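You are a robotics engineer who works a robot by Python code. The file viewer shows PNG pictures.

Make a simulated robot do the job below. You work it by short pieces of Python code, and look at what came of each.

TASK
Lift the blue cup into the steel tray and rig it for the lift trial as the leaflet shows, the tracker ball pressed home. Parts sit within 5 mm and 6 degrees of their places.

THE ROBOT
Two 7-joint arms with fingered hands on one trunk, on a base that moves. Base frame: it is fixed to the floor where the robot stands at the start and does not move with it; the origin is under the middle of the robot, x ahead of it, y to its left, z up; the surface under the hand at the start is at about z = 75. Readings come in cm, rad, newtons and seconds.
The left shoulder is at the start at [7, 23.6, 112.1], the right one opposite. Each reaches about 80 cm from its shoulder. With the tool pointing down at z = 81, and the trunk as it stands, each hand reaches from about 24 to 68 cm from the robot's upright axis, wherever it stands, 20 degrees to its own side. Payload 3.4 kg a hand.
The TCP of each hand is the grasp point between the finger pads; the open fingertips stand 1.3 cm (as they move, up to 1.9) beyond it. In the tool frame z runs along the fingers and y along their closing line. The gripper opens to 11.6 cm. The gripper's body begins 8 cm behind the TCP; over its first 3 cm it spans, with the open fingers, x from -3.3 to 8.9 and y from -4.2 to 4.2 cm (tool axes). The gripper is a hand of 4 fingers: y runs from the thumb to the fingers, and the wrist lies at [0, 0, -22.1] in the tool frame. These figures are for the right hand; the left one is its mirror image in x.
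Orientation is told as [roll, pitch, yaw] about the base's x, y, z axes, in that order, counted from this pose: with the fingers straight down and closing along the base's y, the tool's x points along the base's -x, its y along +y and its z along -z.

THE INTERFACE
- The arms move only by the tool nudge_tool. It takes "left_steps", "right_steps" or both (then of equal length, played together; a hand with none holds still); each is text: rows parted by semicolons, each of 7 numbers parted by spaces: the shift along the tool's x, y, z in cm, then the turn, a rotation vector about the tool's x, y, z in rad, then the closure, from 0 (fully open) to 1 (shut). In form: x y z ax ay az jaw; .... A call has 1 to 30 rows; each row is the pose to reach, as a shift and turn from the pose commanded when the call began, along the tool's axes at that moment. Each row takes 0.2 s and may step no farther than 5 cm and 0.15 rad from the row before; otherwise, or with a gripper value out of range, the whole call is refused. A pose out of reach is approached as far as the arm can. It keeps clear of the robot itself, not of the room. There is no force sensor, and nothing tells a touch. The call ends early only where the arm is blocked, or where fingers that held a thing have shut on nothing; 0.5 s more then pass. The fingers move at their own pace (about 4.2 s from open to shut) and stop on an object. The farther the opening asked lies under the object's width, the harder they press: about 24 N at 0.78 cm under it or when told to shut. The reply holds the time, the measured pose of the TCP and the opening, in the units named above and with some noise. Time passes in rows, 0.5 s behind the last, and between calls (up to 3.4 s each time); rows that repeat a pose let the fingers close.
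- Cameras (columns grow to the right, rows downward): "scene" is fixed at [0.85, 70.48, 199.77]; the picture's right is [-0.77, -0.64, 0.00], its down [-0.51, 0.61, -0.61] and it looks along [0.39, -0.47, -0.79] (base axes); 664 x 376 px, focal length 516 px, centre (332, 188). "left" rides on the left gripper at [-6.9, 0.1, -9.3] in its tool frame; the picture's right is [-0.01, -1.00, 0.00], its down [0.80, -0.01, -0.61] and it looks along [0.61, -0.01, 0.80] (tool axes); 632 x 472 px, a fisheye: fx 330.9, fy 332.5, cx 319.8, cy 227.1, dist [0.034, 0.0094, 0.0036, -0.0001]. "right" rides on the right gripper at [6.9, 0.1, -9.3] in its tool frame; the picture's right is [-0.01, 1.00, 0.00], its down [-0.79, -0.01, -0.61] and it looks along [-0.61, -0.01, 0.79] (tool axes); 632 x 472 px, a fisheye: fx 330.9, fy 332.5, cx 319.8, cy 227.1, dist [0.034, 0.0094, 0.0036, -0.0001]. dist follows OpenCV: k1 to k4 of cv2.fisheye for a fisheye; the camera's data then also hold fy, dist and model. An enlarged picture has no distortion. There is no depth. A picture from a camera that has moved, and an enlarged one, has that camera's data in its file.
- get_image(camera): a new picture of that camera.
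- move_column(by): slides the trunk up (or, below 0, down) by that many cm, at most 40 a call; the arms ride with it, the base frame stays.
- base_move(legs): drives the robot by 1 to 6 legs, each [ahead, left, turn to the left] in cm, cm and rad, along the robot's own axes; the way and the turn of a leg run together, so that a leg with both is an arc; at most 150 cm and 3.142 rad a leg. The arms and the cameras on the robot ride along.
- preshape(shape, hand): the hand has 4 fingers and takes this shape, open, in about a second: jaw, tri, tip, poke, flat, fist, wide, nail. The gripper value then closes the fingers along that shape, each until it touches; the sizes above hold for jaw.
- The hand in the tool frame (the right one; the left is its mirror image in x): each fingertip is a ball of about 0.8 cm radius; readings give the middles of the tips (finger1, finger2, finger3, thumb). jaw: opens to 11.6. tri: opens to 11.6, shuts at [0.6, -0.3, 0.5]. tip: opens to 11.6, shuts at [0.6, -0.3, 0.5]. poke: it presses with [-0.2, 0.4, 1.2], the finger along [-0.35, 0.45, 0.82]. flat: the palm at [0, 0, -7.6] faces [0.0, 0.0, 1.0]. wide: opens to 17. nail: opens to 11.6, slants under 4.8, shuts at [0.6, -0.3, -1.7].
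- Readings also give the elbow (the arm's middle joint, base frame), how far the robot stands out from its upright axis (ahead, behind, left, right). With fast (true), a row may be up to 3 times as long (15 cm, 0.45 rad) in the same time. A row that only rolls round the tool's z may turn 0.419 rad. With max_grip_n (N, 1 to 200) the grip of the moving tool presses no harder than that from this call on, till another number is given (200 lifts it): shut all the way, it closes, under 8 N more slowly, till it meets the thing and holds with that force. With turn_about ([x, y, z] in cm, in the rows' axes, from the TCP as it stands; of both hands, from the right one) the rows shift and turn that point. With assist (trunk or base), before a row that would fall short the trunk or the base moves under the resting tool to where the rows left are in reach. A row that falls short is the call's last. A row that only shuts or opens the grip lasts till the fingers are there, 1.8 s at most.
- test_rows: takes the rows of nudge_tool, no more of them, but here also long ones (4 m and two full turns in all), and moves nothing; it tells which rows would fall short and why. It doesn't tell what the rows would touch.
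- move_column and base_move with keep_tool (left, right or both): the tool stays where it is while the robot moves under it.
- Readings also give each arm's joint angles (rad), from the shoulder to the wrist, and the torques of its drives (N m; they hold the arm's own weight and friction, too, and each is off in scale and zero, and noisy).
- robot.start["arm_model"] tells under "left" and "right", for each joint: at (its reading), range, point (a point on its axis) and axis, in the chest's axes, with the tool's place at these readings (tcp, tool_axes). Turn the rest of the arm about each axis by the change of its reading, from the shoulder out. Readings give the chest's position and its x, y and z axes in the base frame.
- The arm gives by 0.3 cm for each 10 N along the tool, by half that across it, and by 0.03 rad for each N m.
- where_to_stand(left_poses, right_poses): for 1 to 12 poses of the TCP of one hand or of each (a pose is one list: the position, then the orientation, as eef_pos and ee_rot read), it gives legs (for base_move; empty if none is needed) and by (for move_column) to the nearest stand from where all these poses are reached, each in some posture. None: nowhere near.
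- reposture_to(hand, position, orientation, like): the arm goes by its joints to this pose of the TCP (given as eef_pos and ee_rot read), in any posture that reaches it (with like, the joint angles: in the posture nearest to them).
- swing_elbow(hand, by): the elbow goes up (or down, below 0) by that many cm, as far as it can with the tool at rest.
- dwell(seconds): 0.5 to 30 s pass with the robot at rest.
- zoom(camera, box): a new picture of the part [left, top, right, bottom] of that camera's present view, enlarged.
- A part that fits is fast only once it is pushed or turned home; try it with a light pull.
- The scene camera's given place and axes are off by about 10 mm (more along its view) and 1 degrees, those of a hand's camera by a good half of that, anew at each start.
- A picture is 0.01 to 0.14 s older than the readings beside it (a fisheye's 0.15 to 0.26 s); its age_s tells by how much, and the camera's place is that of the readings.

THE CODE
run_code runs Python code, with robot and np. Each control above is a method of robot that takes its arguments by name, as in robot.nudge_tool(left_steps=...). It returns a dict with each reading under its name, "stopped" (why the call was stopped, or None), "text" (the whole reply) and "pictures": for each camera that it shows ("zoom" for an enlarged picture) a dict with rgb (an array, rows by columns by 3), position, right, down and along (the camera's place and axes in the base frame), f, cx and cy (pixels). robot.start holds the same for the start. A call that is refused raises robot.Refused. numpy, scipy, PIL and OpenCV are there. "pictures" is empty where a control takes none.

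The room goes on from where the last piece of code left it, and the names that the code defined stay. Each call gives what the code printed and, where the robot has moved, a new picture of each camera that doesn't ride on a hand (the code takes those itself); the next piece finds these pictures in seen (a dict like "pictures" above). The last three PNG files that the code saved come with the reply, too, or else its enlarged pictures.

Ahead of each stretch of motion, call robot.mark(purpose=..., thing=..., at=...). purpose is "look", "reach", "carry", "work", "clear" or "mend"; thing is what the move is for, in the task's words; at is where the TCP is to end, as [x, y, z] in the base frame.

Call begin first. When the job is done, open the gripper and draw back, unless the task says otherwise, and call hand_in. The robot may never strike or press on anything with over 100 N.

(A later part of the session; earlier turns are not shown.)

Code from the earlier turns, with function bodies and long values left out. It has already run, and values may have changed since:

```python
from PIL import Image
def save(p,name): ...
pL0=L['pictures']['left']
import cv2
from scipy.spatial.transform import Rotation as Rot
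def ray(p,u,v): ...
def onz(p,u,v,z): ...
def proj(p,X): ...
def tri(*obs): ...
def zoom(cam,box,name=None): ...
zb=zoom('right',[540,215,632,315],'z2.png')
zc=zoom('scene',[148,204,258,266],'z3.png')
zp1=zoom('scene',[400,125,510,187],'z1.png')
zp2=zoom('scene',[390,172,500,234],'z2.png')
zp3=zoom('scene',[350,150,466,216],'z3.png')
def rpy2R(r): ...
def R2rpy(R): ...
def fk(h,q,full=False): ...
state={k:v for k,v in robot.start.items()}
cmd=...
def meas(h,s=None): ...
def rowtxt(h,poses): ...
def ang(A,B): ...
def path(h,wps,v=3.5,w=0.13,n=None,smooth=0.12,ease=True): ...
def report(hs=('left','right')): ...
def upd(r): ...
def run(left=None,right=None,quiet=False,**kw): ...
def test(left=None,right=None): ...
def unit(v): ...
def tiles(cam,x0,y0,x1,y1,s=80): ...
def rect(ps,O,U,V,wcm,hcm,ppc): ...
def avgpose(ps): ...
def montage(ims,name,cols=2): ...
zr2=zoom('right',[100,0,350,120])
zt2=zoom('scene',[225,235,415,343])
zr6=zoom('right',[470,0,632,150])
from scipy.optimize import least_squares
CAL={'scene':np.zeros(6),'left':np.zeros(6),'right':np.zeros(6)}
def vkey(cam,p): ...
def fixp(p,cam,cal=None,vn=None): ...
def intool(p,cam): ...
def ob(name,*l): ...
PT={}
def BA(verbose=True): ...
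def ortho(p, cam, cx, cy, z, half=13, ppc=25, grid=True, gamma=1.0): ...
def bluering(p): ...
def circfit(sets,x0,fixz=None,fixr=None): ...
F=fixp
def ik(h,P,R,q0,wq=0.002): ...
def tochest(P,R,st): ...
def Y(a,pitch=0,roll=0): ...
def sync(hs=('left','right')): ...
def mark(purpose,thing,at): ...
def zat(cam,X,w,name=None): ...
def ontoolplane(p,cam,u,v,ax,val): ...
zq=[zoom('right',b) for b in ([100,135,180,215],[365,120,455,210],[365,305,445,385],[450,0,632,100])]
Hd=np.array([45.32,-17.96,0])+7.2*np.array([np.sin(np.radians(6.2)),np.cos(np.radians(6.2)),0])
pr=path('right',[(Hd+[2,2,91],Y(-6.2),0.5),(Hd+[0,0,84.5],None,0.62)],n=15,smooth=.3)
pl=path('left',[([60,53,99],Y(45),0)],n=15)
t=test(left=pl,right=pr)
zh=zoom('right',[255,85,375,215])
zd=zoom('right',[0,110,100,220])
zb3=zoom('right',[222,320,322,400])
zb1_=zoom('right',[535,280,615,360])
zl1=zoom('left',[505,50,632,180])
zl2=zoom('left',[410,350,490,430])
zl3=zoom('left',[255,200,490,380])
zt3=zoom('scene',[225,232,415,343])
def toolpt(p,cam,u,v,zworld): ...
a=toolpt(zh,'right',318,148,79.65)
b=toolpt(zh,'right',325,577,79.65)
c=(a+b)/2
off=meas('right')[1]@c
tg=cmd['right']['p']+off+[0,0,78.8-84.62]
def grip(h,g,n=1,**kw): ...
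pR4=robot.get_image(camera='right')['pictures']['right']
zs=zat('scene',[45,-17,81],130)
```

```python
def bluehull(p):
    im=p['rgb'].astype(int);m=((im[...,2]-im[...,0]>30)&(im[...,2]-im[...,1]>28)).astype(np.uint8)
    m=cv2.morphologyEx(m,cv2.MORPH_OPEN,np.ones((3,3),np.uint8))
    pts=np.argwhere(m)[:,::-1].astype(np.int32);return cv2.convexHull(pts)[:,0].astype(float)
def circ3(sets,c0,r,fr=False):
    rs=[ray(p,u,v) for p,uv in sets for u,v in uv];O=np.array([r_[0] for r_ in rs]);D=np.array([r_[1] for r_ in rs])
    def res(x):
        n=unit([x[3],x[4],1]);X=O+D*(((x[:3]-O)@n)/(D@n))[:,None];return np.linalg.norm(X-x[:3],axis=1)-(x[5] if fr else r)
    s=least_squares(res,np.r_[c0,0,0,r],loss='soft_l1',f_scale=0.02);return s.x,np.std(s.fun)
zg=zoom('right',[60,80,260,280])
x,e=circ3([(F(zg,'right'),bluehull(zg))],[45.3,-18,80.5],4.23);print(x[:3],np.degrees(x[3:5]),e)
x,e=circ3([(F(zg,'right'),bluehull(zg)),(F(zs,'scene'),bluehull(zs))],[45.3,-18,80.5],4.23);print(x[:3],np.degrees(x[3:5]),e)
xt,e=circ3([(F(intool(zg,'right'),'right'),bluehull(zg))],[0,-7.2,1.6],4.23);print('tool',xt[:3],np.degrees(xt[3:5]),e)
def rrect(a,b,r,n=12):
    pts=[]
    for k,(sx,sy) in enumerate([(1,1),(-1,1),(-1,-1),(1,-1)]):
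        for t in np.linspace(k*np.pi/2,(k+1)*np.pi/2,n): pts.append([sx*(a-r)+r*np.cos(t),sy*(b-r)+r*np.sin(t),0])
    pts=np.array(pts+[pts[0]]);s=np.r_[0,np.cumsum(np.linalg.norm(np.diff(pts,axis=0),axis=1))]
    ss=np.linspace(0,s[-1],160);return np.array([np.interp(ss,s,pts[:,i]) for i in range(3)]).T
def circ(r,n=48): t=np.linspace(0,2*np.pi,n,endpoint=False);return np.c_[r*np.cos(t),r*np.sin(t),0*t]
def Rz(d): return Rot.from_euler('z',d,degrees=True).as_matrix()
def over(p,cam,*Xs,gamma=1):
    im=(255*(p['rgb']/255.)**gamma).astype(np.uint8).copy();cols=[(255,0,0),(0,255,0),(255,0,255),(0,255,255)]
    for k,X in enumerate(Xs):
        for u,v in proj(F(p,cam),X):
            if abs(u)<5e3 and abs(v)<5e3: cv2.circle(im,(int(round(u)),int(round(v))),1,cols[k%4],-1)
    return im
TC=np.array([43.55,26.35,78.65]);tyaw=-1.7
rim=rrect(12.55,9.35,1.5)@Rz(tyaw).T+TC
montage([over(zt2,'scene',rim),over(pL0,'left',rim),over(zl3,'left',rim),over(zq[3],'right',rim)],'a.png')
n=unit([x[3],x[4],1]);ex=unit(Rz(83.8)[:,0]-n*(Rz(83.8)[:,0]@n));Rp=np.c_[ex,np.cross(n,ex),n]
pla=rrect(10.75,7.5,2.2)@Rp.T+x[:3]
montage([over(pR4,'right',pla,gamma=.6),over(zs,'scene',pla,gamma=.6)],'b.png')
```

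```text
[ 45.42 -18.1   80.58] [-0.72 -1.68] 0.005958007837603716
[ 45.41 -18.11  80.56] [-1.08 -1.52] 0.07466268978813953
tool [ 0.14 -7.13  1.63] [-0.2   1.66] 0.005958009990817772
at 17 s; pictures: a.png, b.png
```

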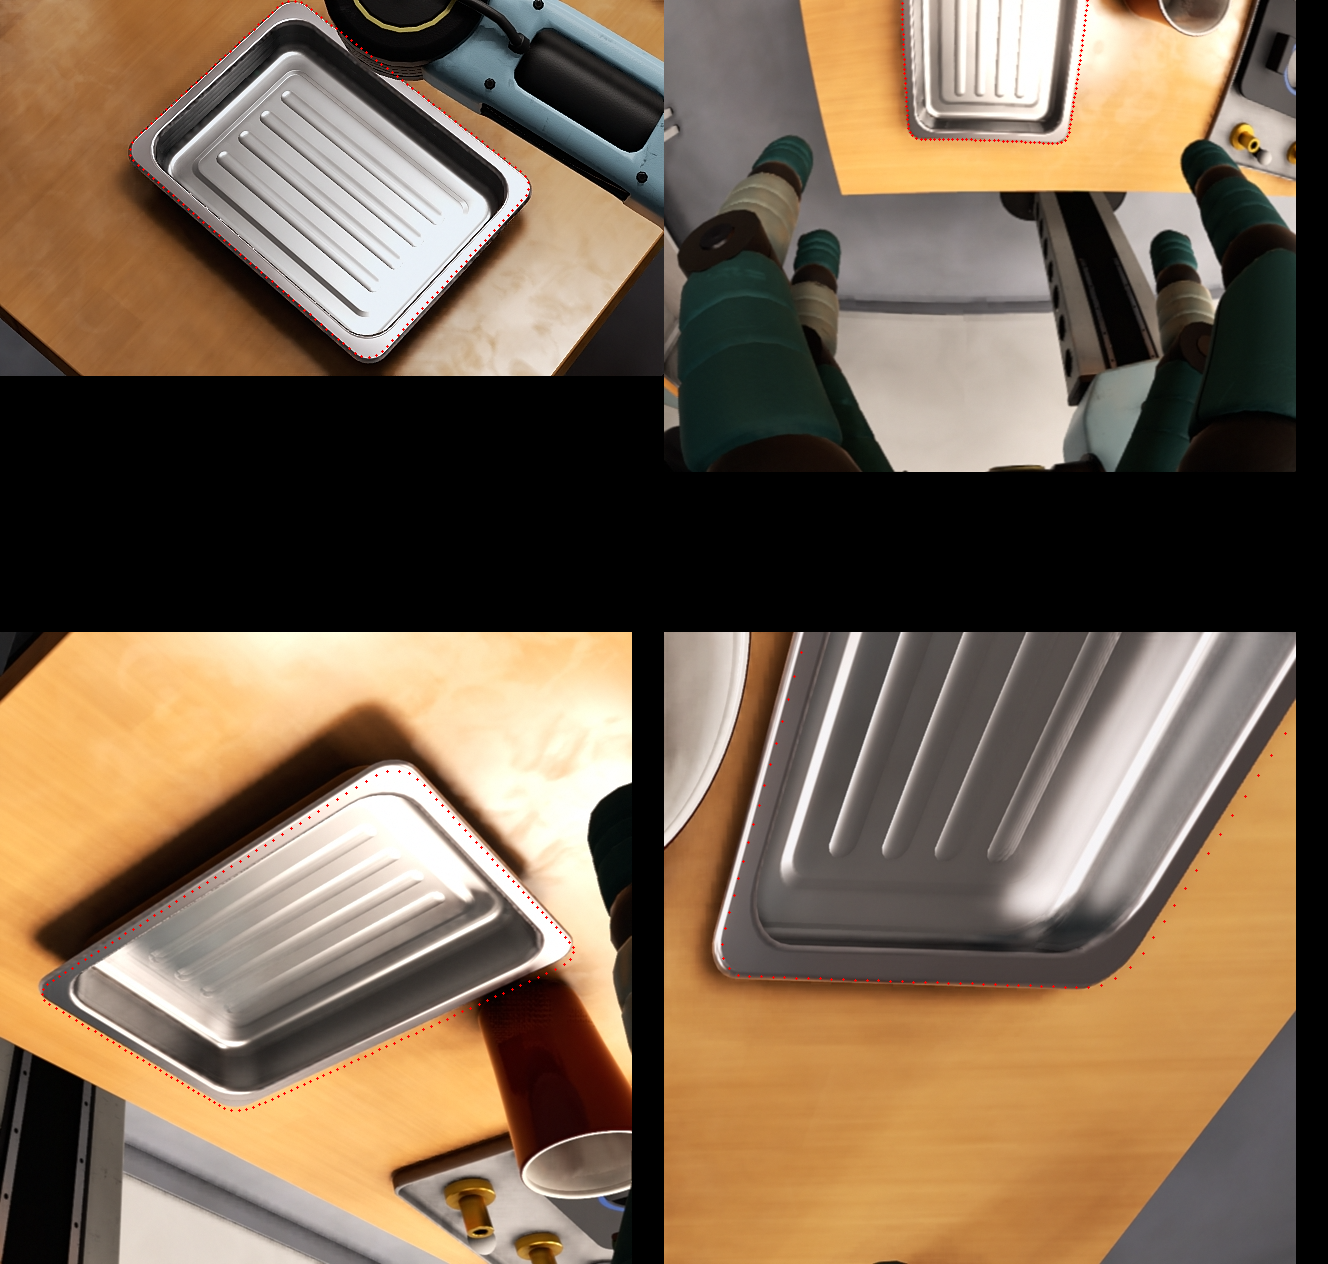

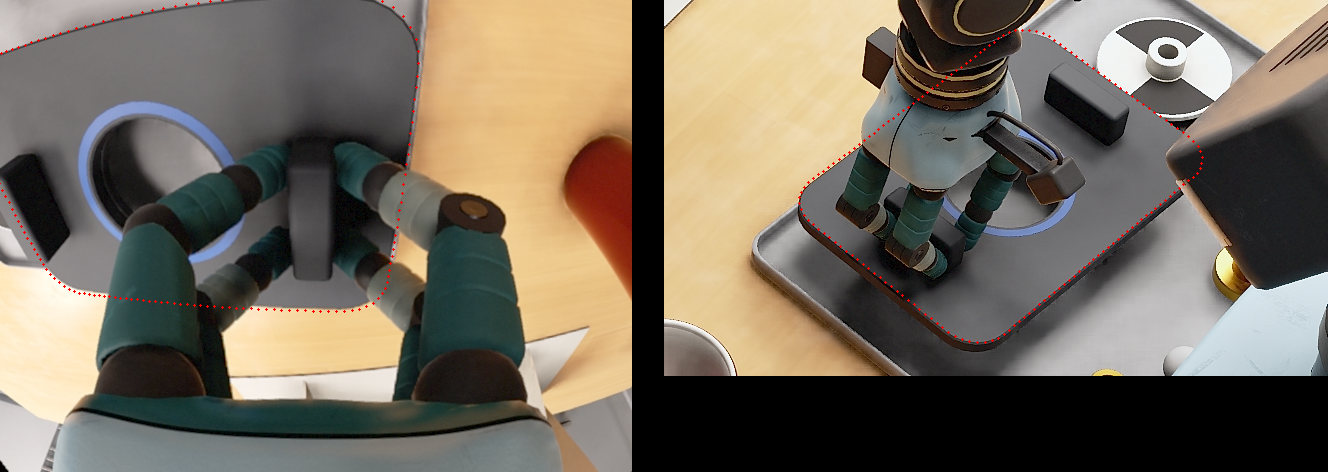

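```python
from scipy.ndimage import map_coordinates,gaussian_filter
def edges(p,cam,X,feat,rng=10,sign=0,thr=0.0):
    """search along image normals (pointing outward from the outline's middle)"""
    uv=proj(F(p,cam),X);t=np.gradient(uv,axis=0);nn=np.c_[t[:,1],-t[:,0]];nn/=np.linalg.norm(nn,axis=1)[:,None]
    if np.mean(np.sum(nn*(uv-uv.mean(0)),1))<0: nn=-nn
    f=gaussian_filter(feat(p['rgb'].astype(float)),0.8);s=np.arange(-rng,rng+.01,.25);out=[];H,Wd=f.shape
    for a,b in zip(uv,nn):
        q=a+s[:,None]*b
        if q.min()<1 or q[:,0].max()>Wd-2 or q[:,1].max()>H-2: continue
        g=np.gradient(map_coordinates(f,[q[:,1],q[:,0]],order=1))*4;g=np.abs(g) if sign==0 else g*sign
        k=np.argmax(g)
        if g[k]>thr: out.append(q[k])
    return np.array(out)
sat=lambda im:(im[...,0]-im[...,2])/(im[...,0]+im[...,2]+20)
rim=rrect(12.55,9.35,1.5)@Rz(-1.7).T+[43.55,26.3,78.3]
sets=[(F(p,c),edges(p,c,rim,sat,r_,1,0.03)) for p,c,r_ in((zt2,'scene',7),(pL0,'left',5),(zl3,'left',8),(zq[3],'right',10),(zr6,'right',10))]
rs=[ray(p,u,v) for p,uv in sets for u,v in uv];O_=np.array([r[0] for r in rs]);D_=np.array([r[1] for r in rs])
def sdrr(X,a,b,r):
    q=np.abs(X[:,:2])-[a-r,b-r];return np.linalg.norm(np.maximum(q,0),axis=1)+np.minimum(q.max(1),0)-r
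def res(x):
    X=O_+D_*((x[2]-O_[:,2])/D_[:,2])[:,None];return sdrr((X-x[:3])@Rz(x[3]),*x[4:])
s=least_squares(res,[43.55,26.3,78.3,-1.7,12.55,9.35,1.5],loss='cauchy',f_scale=0.08);print(s.x,np.median(np.abs(s.fun)),[len(u) for _,u in sets])
TC=s.x[:3].copy();tyaw=s.x[3]
assert np.linalg.norm(TC-[43.55,26.3,78.3])<0.5
Rpl=Y(90+tyaw,0,-1.6);print('normal',-Rpl@unit([xt[3],xt[4],1]))
tgt=np.array([TC[0],TC[1],81.3])-Rpl@xt[:3];print(tgt)
c=cmd['right']['p']
pr=path('right',[(c+[0,0.5,9.5],Y(-2),None,2.5),([40,10,92.5],Y(55),None),(tgt+[0,0,9],Rpl,None),(tgt,None,None,2)],v=3,w=0.11,smooth=.15)
print(len(pr));t=test(right=pr)
if 'every row' in t['text']:
    mark('carry','nest plate',tgt);run(right=pr)
    pR5=robot.get_image(camera='right')['pictures']['right'];zs=zat('scene',TC,170);zl=zat('left',TC+[0,0,2],240)
    montage([pR5,zs,zl],'a.png')
```

```text
[43.49 26.35 78.12 -1.77 12.73  9.53  1.81] 0.06161082681217067 [150, 78, 160, 66, 54]
normal [ 0. -0.  1.]
[36.32 26.71 82.73]
25
every row is in reach
right fingertips at the last pose, as now bent (base frame): [[34.8, 24.8, 82.2], [35.0, 28.6, 82.2], [37.4, 28.5, 82.3], [37.3, 24.7, 82.3]]
t 22.2 stopped None base [7.97, 12.36, 0.003] chest [8.21, 12.28, 111.81]
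right pos [36.13 26.83 82.95] rot [-0.024, 0.005, 1.544] err [-0.19  0.12  0.22] angerr 0.008 w 1.19
   q [1.386, -0.199, -1.656, 1.63, 1.363, -1.546, -1.274] tq [8.9, -0.74, 6.63, 1.05, -0.24, -0.01, 0.06] elbow [40.68, -3.38, 106.74]
at 22 s; pictures: scene, a.png
```

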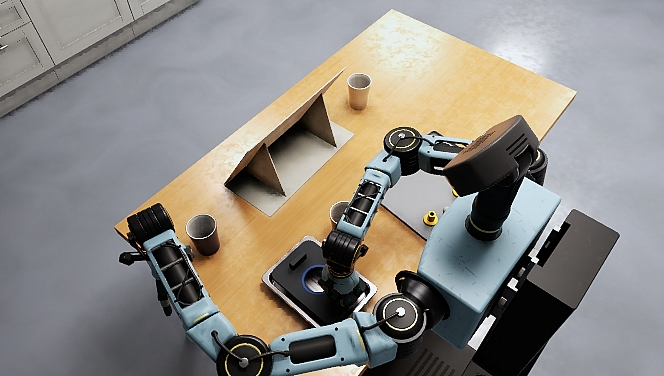

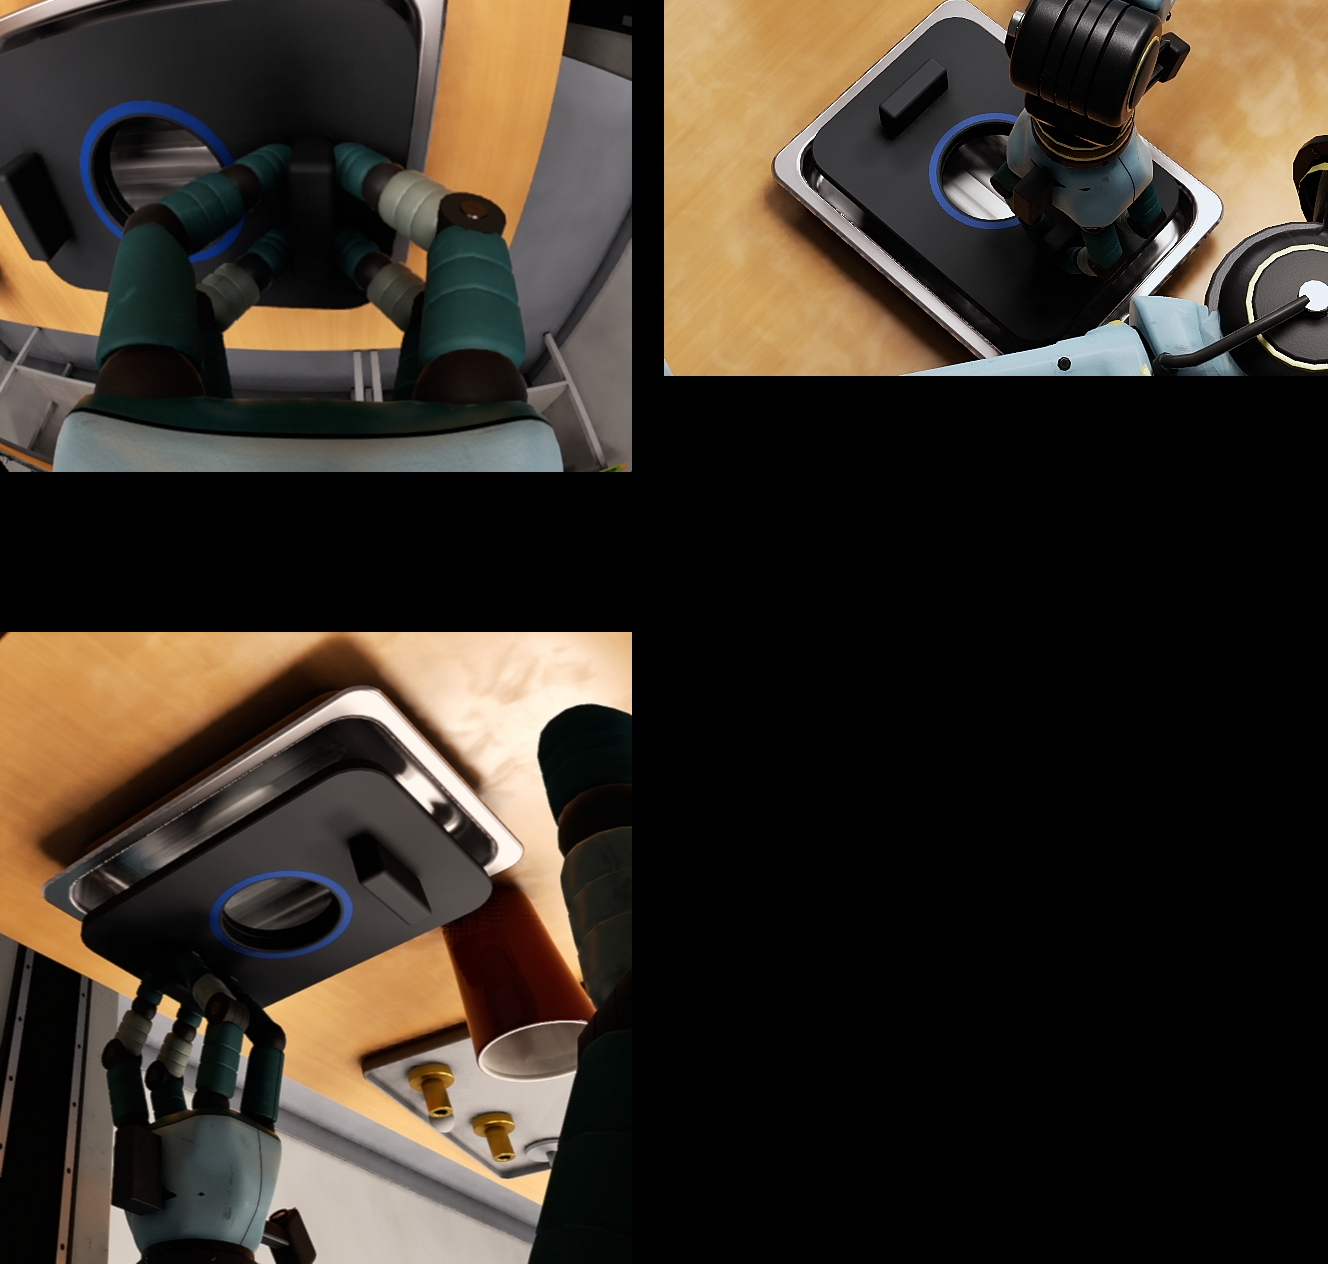

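```python
zg=zoom('right',[60,80,260,280])
blue=lambda im:(im[...,2]-im[...,0])
for nm,sets in (('R',[('right',zg)]),('S',[('scene',zs)]),('L',[('left',zl)]),('SL',[('scene',zs),('left',zl)]),('all',[('right',zg),('scene',zs),('left',zl)])):
    x,e=circ3([(F(p,c),bluehull(p)) for c,p in sets if c=='right']+[(F(p,c),edges(p,c,circ(4.23)+[43.35,26.45,81.4],blue,6,-1,8)) for c,p in sets if c!='right'],[43.4,26.4,81.3],4.23);print(nm,x[:3],np.degrees(x[3:5]),round(e,3))
n=unit([x[3],x[4],1]);ex=unit(Rz(tyaw)[:,0]-n*(Rz(tyaw)[:,0]@n));Rp=np.c_[ex,np.cross(n,ex),n]
pla=rrect(10.7,7.5,2.4)@Rp.T+x[:3];rim=rrect(12.73,9.53,1.8)@Rz(tyaw).T+TC
montage([over(pR5,'right',pla,rim,gamma=.6),over(zs,'scene',pla,rim,gamma=.6),over(zl,'left',pla,rim,gamma=.6)],'a.png')
```

```text
R [43.36 26.29 81.18] [ 1.09 -0.14] 0.006
S [42.28 27.71 84.3 ] [ 2.77 -0.28] 0.107
L [43.55 26.89 81.66] [1.14 0.65] 0.015
SL [43.37 26.67 81.46] [1.31 1.1 ] 0.083
all [43.29 26.35 81.23] [0.71 1.51] 0.113
at 22 s; pictures: a.png
```

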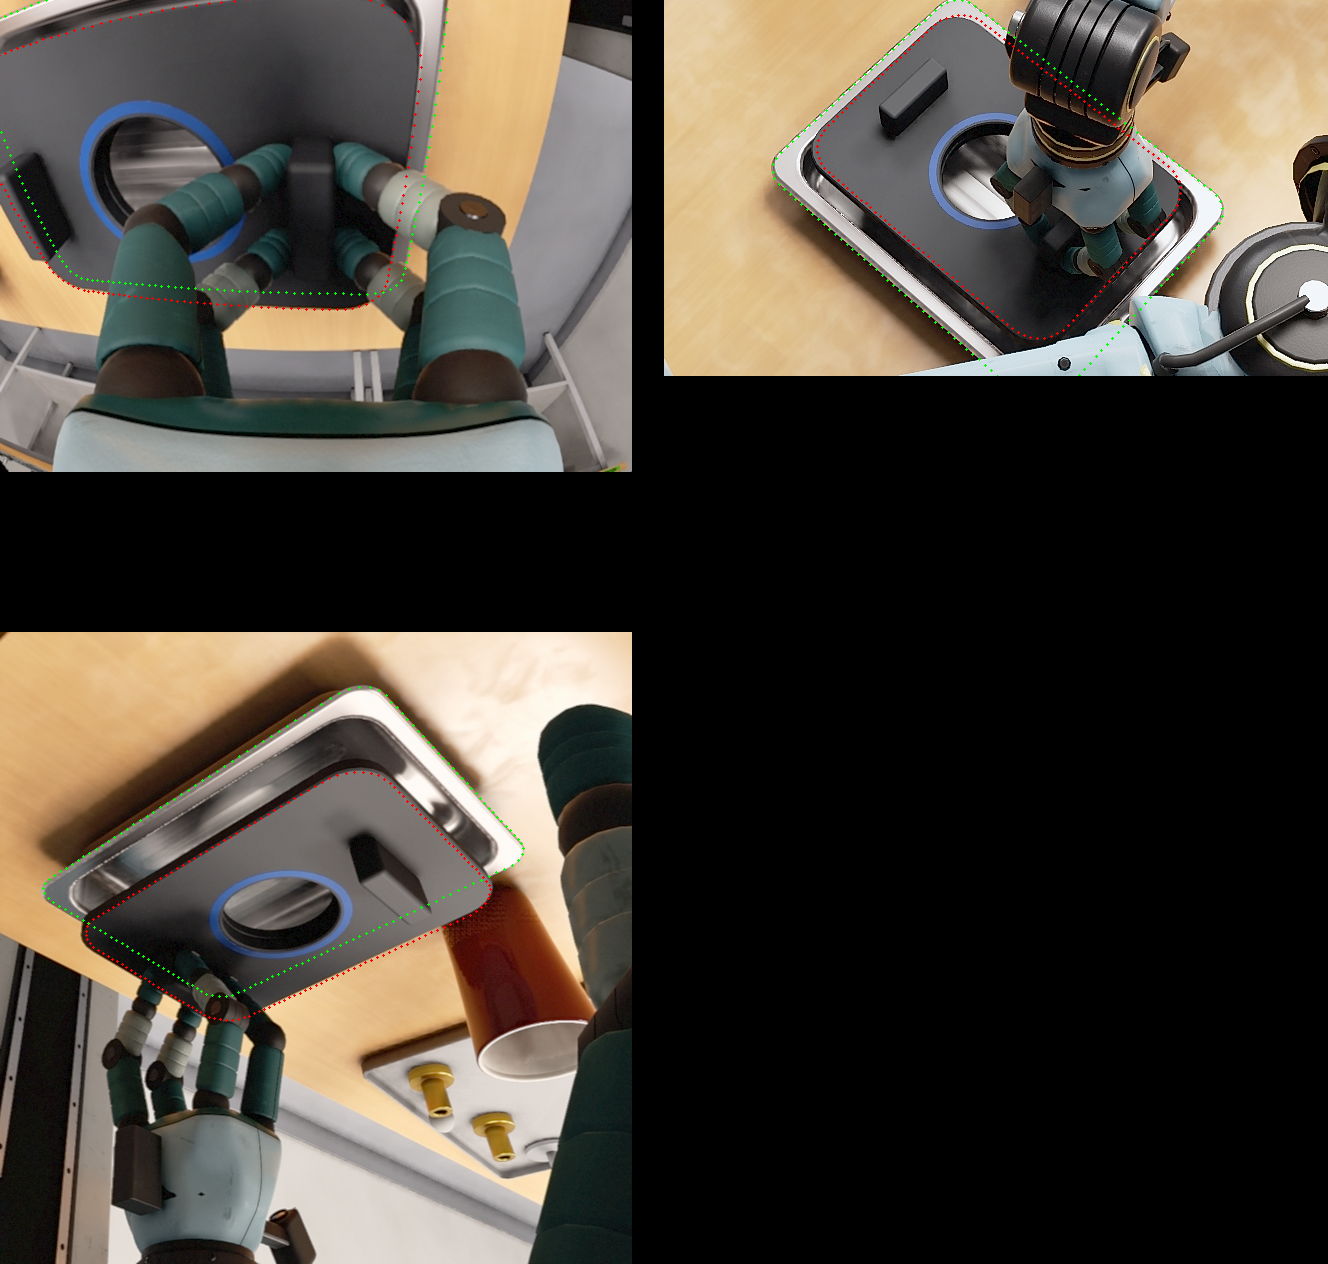

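```python
c=cmd['right']['p'];tg=c+[0.12,-0.15,-4.2]
mark('carry','nest plate',tg)
run(right=path('right',[(c+[0.12,-0.15,-1.2],Y(90+tyaw,0,-2.3),None),(tg,None,None)],v=0.6))
print(state['right_fingertips'])
def platecheck(zc):
    global zs,zl,zg
    zg=zoom('right',[60,80,260,280]);zs=zat('scene',TC,170);zl=zat('left',TC+[0,0,2],240)
    for nm,sets in (('R',[('right',zg)]),('L',[('left',zl)]),('SL',[('scene',zs),('left',zl)])):
        x,e=circ3([(F(p,c),bluehull(p)) for c,p in sets if c=='right']+[(F(p,c),edges(p,c,circ(4.23)+[43.5,26.4,zc],blue,6,-1,8)) for c,p in sets if c!='right'],[43.4,26.4,zc],4.23);print(nm,x[:3],np.degrees(x[3:5]),round(e,3))
    xt,e=circ3([(F(intool(zg,'right'),'right'),bluehull(zg))],[0,-7.2,1.6],4.23);print('tool',xt[:3],np.degrees(xt[3:5]),e)
    montage([over(zs,'scene',rim,gamma=.6),over(zl,'left',rim,gamma=.6),robot.get_image(camera='right')['pictures']['right']],'a.png')
platecheck(77.25)
```

```text
t 24.4 stopped None base [7.96, 12.36, 0.003] chest [8.17, 12.21, 111.88]
right pos [36.15 26.51 78.56] rot [-0.04, 0.0, 1.544] err [-0.29 -0.05  0.03] angerr 0.004 w 1.19
   q [1.325, -0.199, -1.744, 1.602, 1.283, -1.468, -1.276] tq [7.78, -0.59, 4.34, 0.2, -0.32, -0.11, -0.03] elbow [40.29, -3.27, 105.07]
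[[1.93, 1.13, 0.46], [-1.86, 1.16, 0.42], [-1.87, -1.32, 0.46], [1.9, -1.36, 0.37]]
R [43.41 26.22 77.13] [ 0.04 -0.62] 0.006
L [43.62 26.86 77.29] [0.   0.16] 0.015
SL [43.47 26.51 77.01] [0.48 0.31] 0.088
tool [ 0.13 -7.12  1.68] [-0.5   2.14] 0.005786809248686516
at 24 s; pictures: scene, a.png
```

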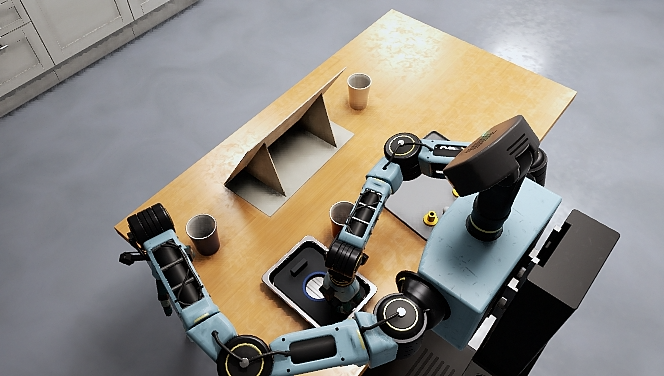

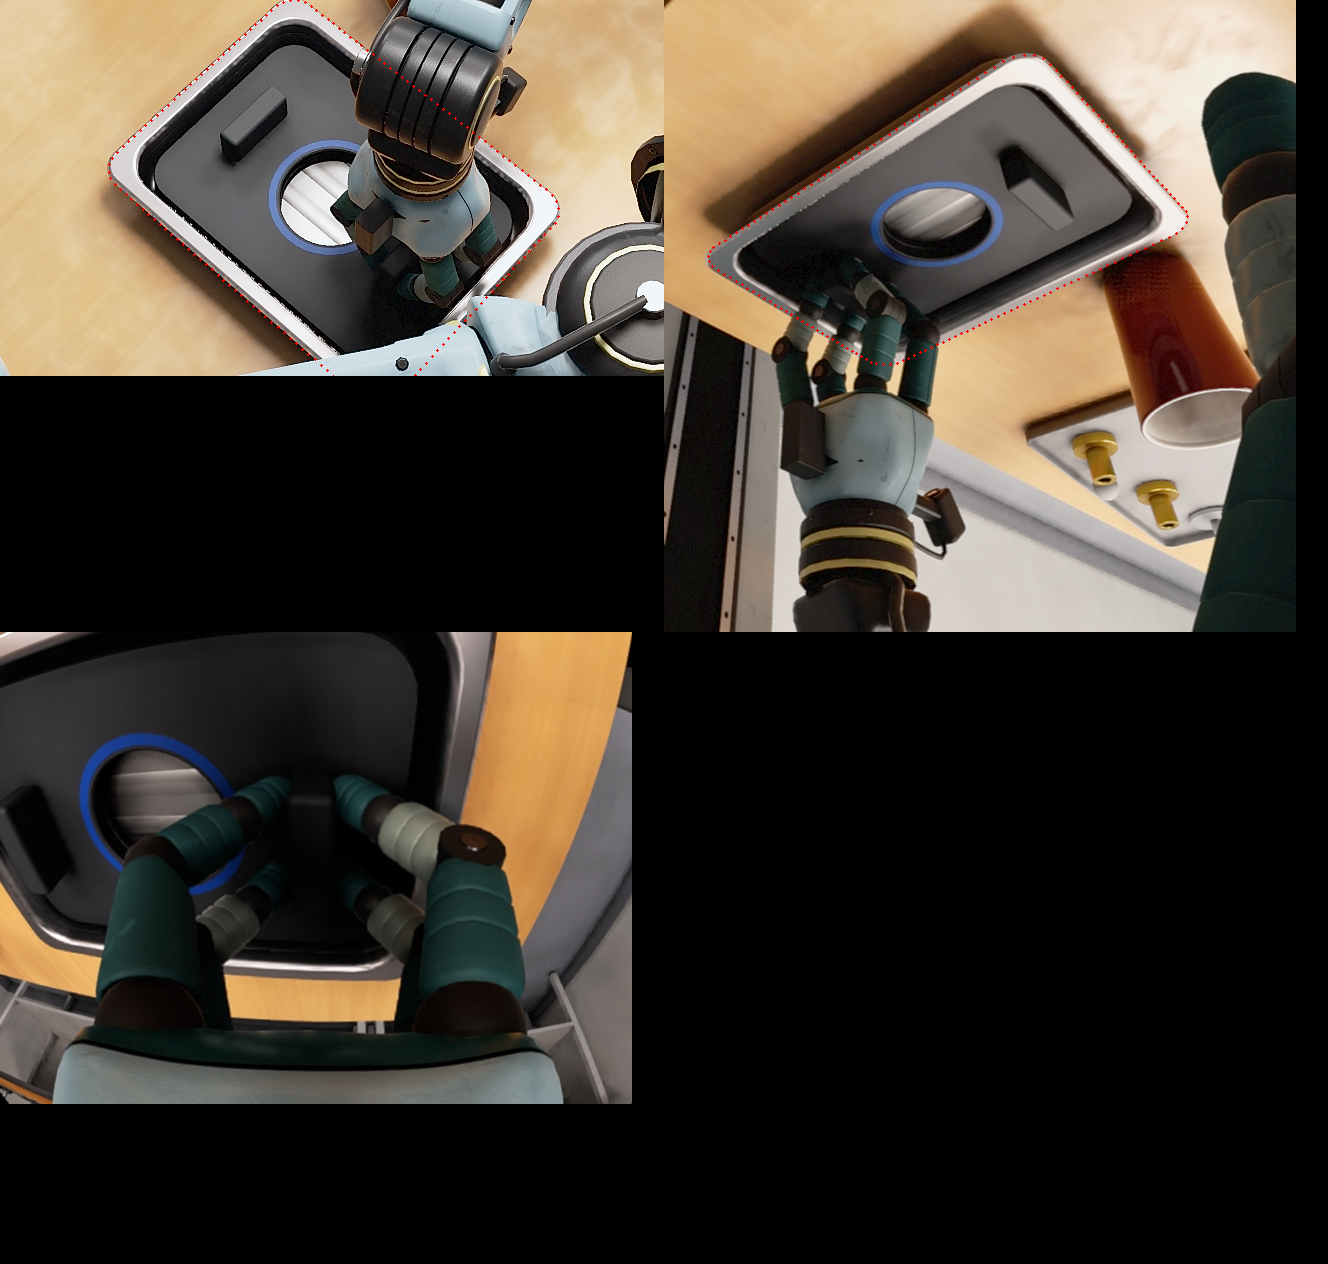

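```python
lum=lambda im:im.mean(2)
c0=np.array([76.1,36.3,85.5,3.95])
for it in range(3):
    X=circ(c0[3])+c0[:3]
    sets=[(c,p,edges(p,c,X,lambda im:im[...,2],[14,8,5][it],-1,6)) for c,p in(('scene',zc),('right',zb),('left',zl1))]
    c0,e=circfit(sets,c0);print(c0,e)
CUP=c0.copy()
Xs=[circ(c0[3]+.1)+c0[:3]-[0,0,.1],circ(3.1)+[c0[0],c0[1],75.25]]
montage([over(zc,'scene',*Xs),over(zl1,'left',*Xs),over(zb,'right',*Xs)],'a.png',3)
S=F(zp1,'scene')
foot=onz(S,456,265,75.85);print('foot',foot,np.linalg.norm(onz(S,404,262,75.85)-onz(S,508,270,75.85)))
for z in (88,88.5,89,89.5,90): print(z,onz(S,514.5,92,z))
print('rod',np.linalg.norm(onz(S,482,140,85)-onz(S,505,147,85)))
Image.fromarray(zp1['rgb'][70:320,390:550]).resize((640,1000),Image.BICUBIC).save('b.png')
```

```text
[75.96 36.67 85.64  3.99] 0.13154104155005297
[75.97 36.67 85.65  3.99] 0.1299798911038555
[75.99 36.66 85.65  4.  ] 0.11959831041495478
foot [ 32.86 -36.25  75.85] 5.337835686571431
88 [ 33.19 -37.2   88.  ]
88.5 [ 33.05 -36.72  88.5 ]
89 [ 32.9  -36.23  89.  ]
89.5 [ 32.76 -35.75  89.5 ]
90 [ 32.61 -35.27  90.  ]
rod 1.158325623768165
at 24 s; pictures: a.png, b.png
```

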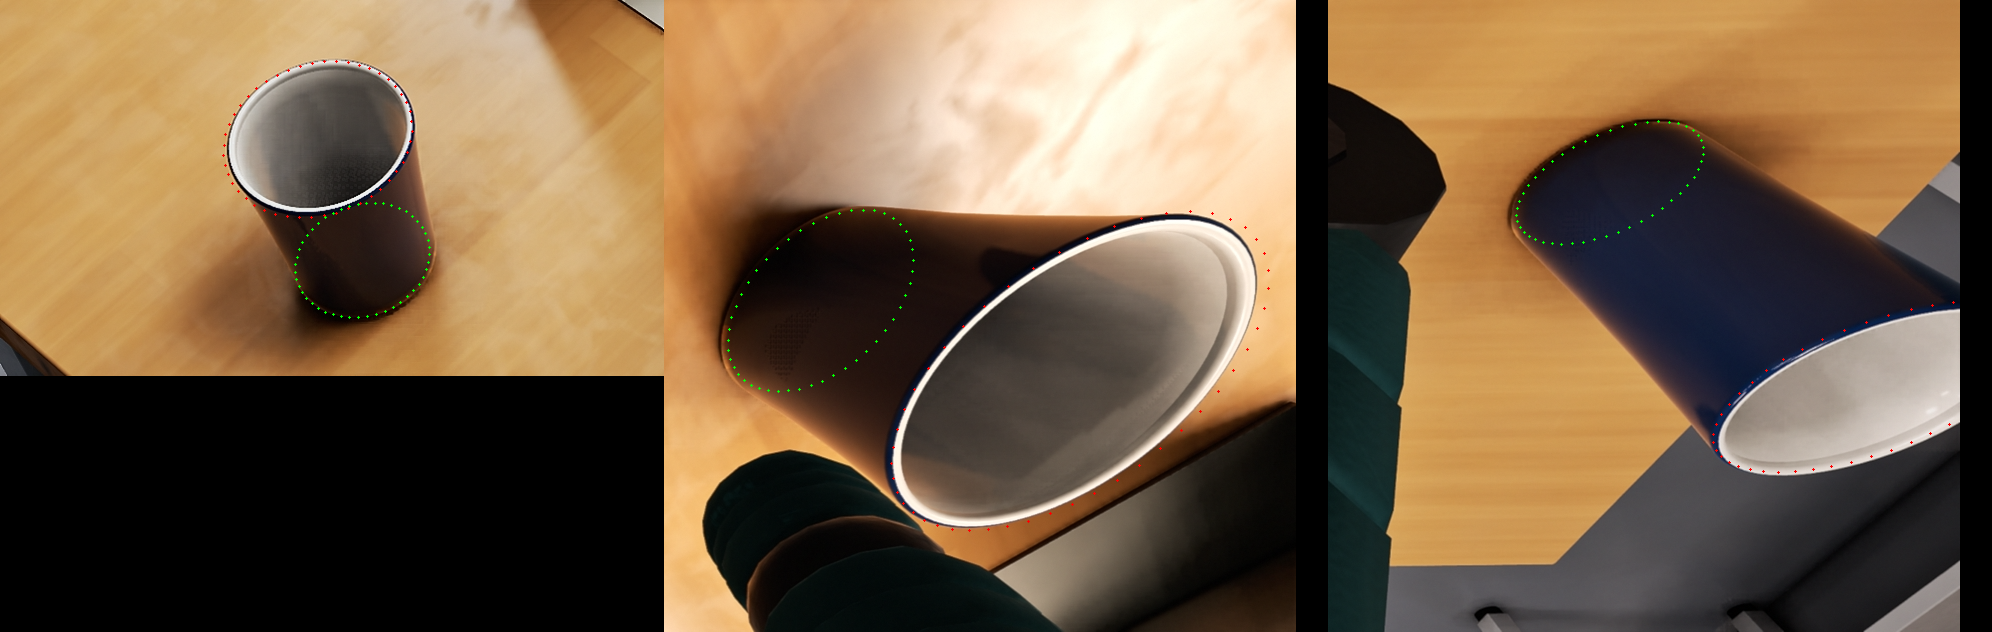

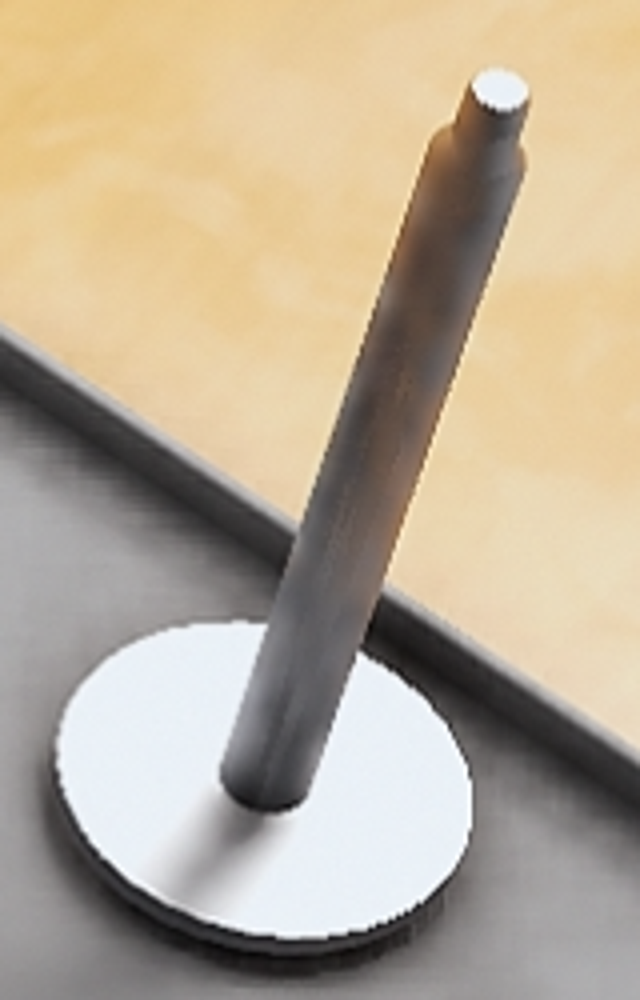

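```python
c=cmd['right']['p']
mark('clear','nest plate',c+[0,0,5])
grip('right',0.7,1)
Rc=Y(0,-12)
MAST=np.array([32.88,-36.25,89.0]);CUPC=np.array([75.9,36.5,85.6])
pr=path('right',[(c+[0,0,6],None,None,2.5),([39,15,93],Y(65),None),([42,-12,96],Y(10),None),(MAST+[0,0,7],Y(-30),None)],v=4,n=28,smooth=.14)
pl=path('left',[([72.5,38,94],Y(3,-11),None),([74.9,36.5,89.5],Rc,None)],n=28,smooth=.25)
t=test(left=pl,right=pr)
if 'every row' in t['text']:
    mark('reach','blue cup',pl[-1][0]);run(left=pl,right=pr)
    pL6=robot.get_image(camera='left')['pictures']['left'];pR6=robot.get_image(camera='right')['pictures']['right'];zs=zat('scene',CUPC,130)
    montage([pL6,pR6,zs,zat('scene',TC,170)],'a.png')
```

```text
t 25.7 stopped None base [7.97, 12.36, 0.003] chest [8.2, 12.22, 111.87]
right pos [36.18 26.4  78.51] rot [-0.041, -0.001, 1.544] err [-0.26 -0.16 -0.02] angerr 0.004 w 3.68
   q [1.323, -0.199, -1.747, 1.604, 1.279, -1.468, -1.272] tq [8.37, -0.78, 5.12, 0.8, -0.2, -0.07, -0.05] elbow [40.26, -3.03, 104.97]
every row is in reach
left fingertips at the last pose, as now bent (base frame): [[76.8, 43.1, 89.4], [73.1, 43.1, 88.6], [73.1, 29.9, 88.6], [76.8, 29.9, 89.4]]
right fingertips at the last pose, as now bent (base frame): [[32.4, -33.1, 95.7], [35.8, -34.9, 95.6], [33.2, -39.4, 95.6], [29.8, -37.6, 95.7]]
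t 32.7 stopped None base [7.96, 12.36, 0.003] chest [8.21, 12.06, 111.81]
left pos [74.79 36.56 89.41] rot [-0.002, -0.208, 0.0] err [-0.11  0.06 -0.09] angerr 0.002 w 11.59
   q [1.463, 0.447, -1.342, 0.833, 1.302, -1.44, 1.943] tq [15.78, 0.83, 4.39, 0.78, -0.01, 0.13, -0.01] elbow [40.73, 45.0, 109.75]
right pos [ 32.76 -36.51  96.07] rot [-0.003, 0.002, -0.519] err [-0.12 -0.26  0.07] angerr 0.006 w 3.62
   q [1.485, 2.147, -1.295, 2.213, 1.731, -1.707, -0.969] tq [-0.08, 1.19, 4.98, -0.78, -0.11, 0.03, 0.0] elbow [2.51, -36.08, 113.8]
at 33 s; pictures: scene, a.png
```

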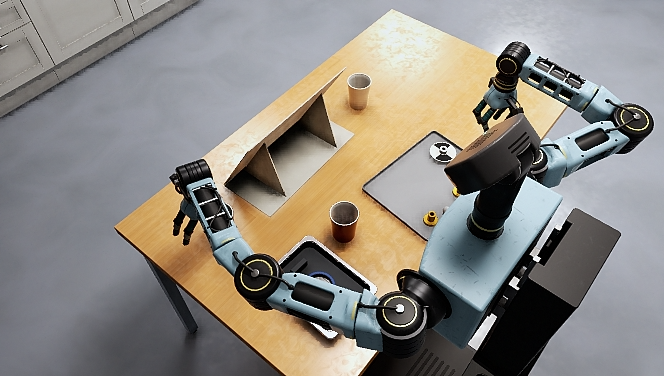

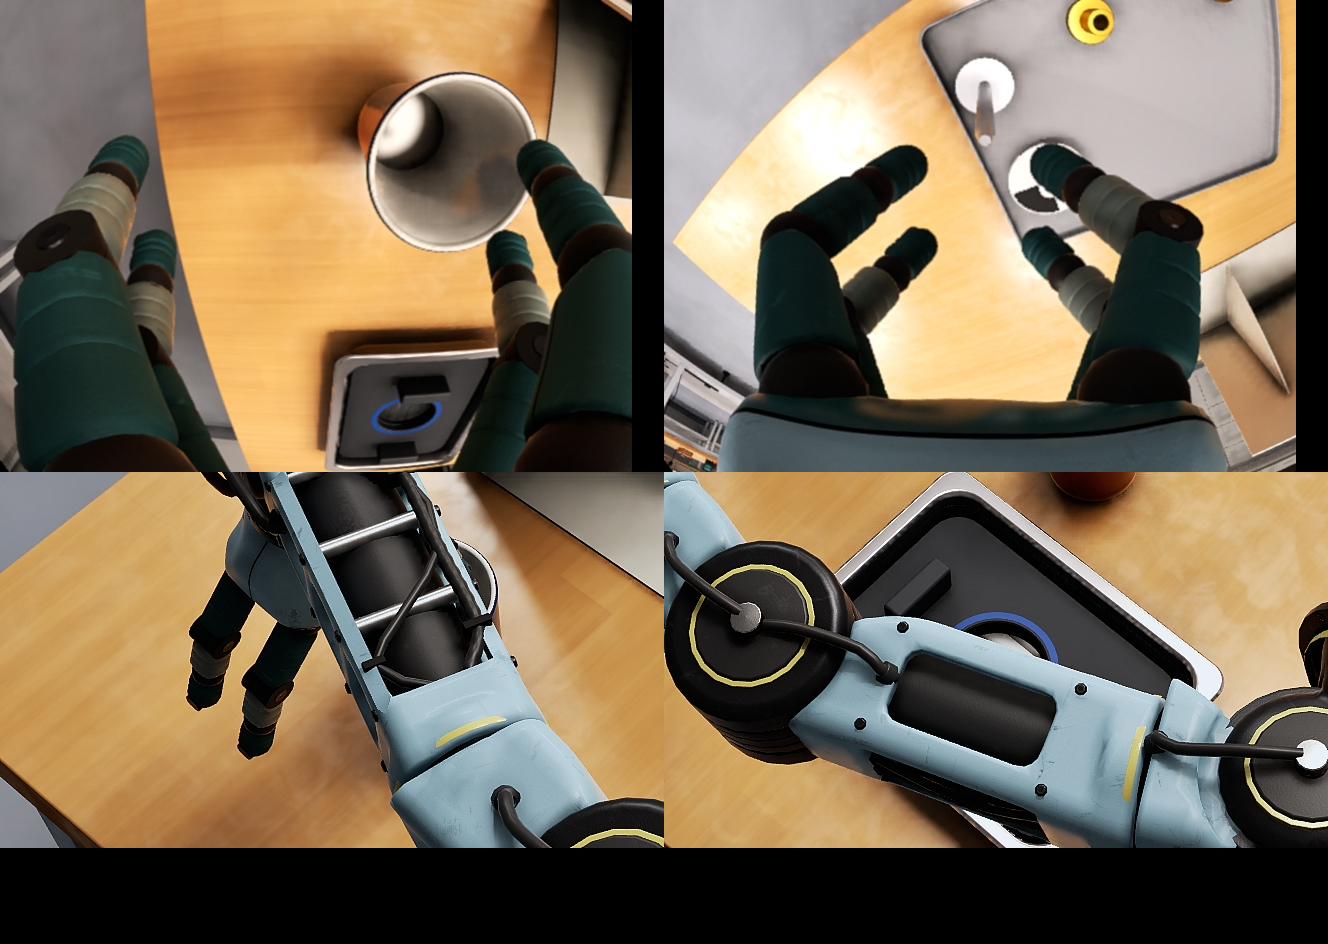

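```python
zl6=zoom('left',[340,50,560,270])
X0=onz(F(pL6,'left'),452,162,85.6);print(X0)
c0=np.r_[X0,4.0]
for it in range(4):
    X=circ(c0[3])+c0[:3]
    sets=[('left',zl6,edges(zl6,'left',X,lambda im:im[...,2],[30,14,8,5][it],-1,6))]
    c0,e=circfit(sets,c0,fixz=85.6);print(c0,e)
print(circ3([(F(zl6,'left'),sets[0][2])],c0[:3],c0[3]))
Xs=[circ(c0[3]+.1)+c0[:3]-[0,0,.1],circ(3.15)+[c0[0],c0[1],75.25]]
zlt=zoom('left',[320,330,500,472])
montage([over(zl6,'left',*Xs),over(zs,'scene',*Xs),over(zlt,'left',rim,circ(4.23)+[43.47,26.45,77.05]),over(zat('scene',TC,170),'scene',rim,circ(4.23)+[43.47,26.45,77.05])],'a.png')
zm1=zoom('right',[270,50,370,160]);zw2=zoom('right',[385,0,470,80]);zd2=zoom('right',[335,140,415,220])
montage([zm1,zw2,zd2],'b.png',3)
```

```text
[75.84 31.46 85.6 ]
[75.57 31.16 85.6   3.98] 0.2247129031810173
[75.51 31.03 85.6   3.98] 0.03368761366150586
[75.51 31.02 85.6   3.98] 0.014415227691398117
[75.51 31.02 85.6   3.98] 0.0156952234867055
(array([75.51, 31.02, 85.61, -0.  , -0.  ,  3.98]), np.float64(0.01575313243919404))
at 33 s; pictures: a.png, b.png
```

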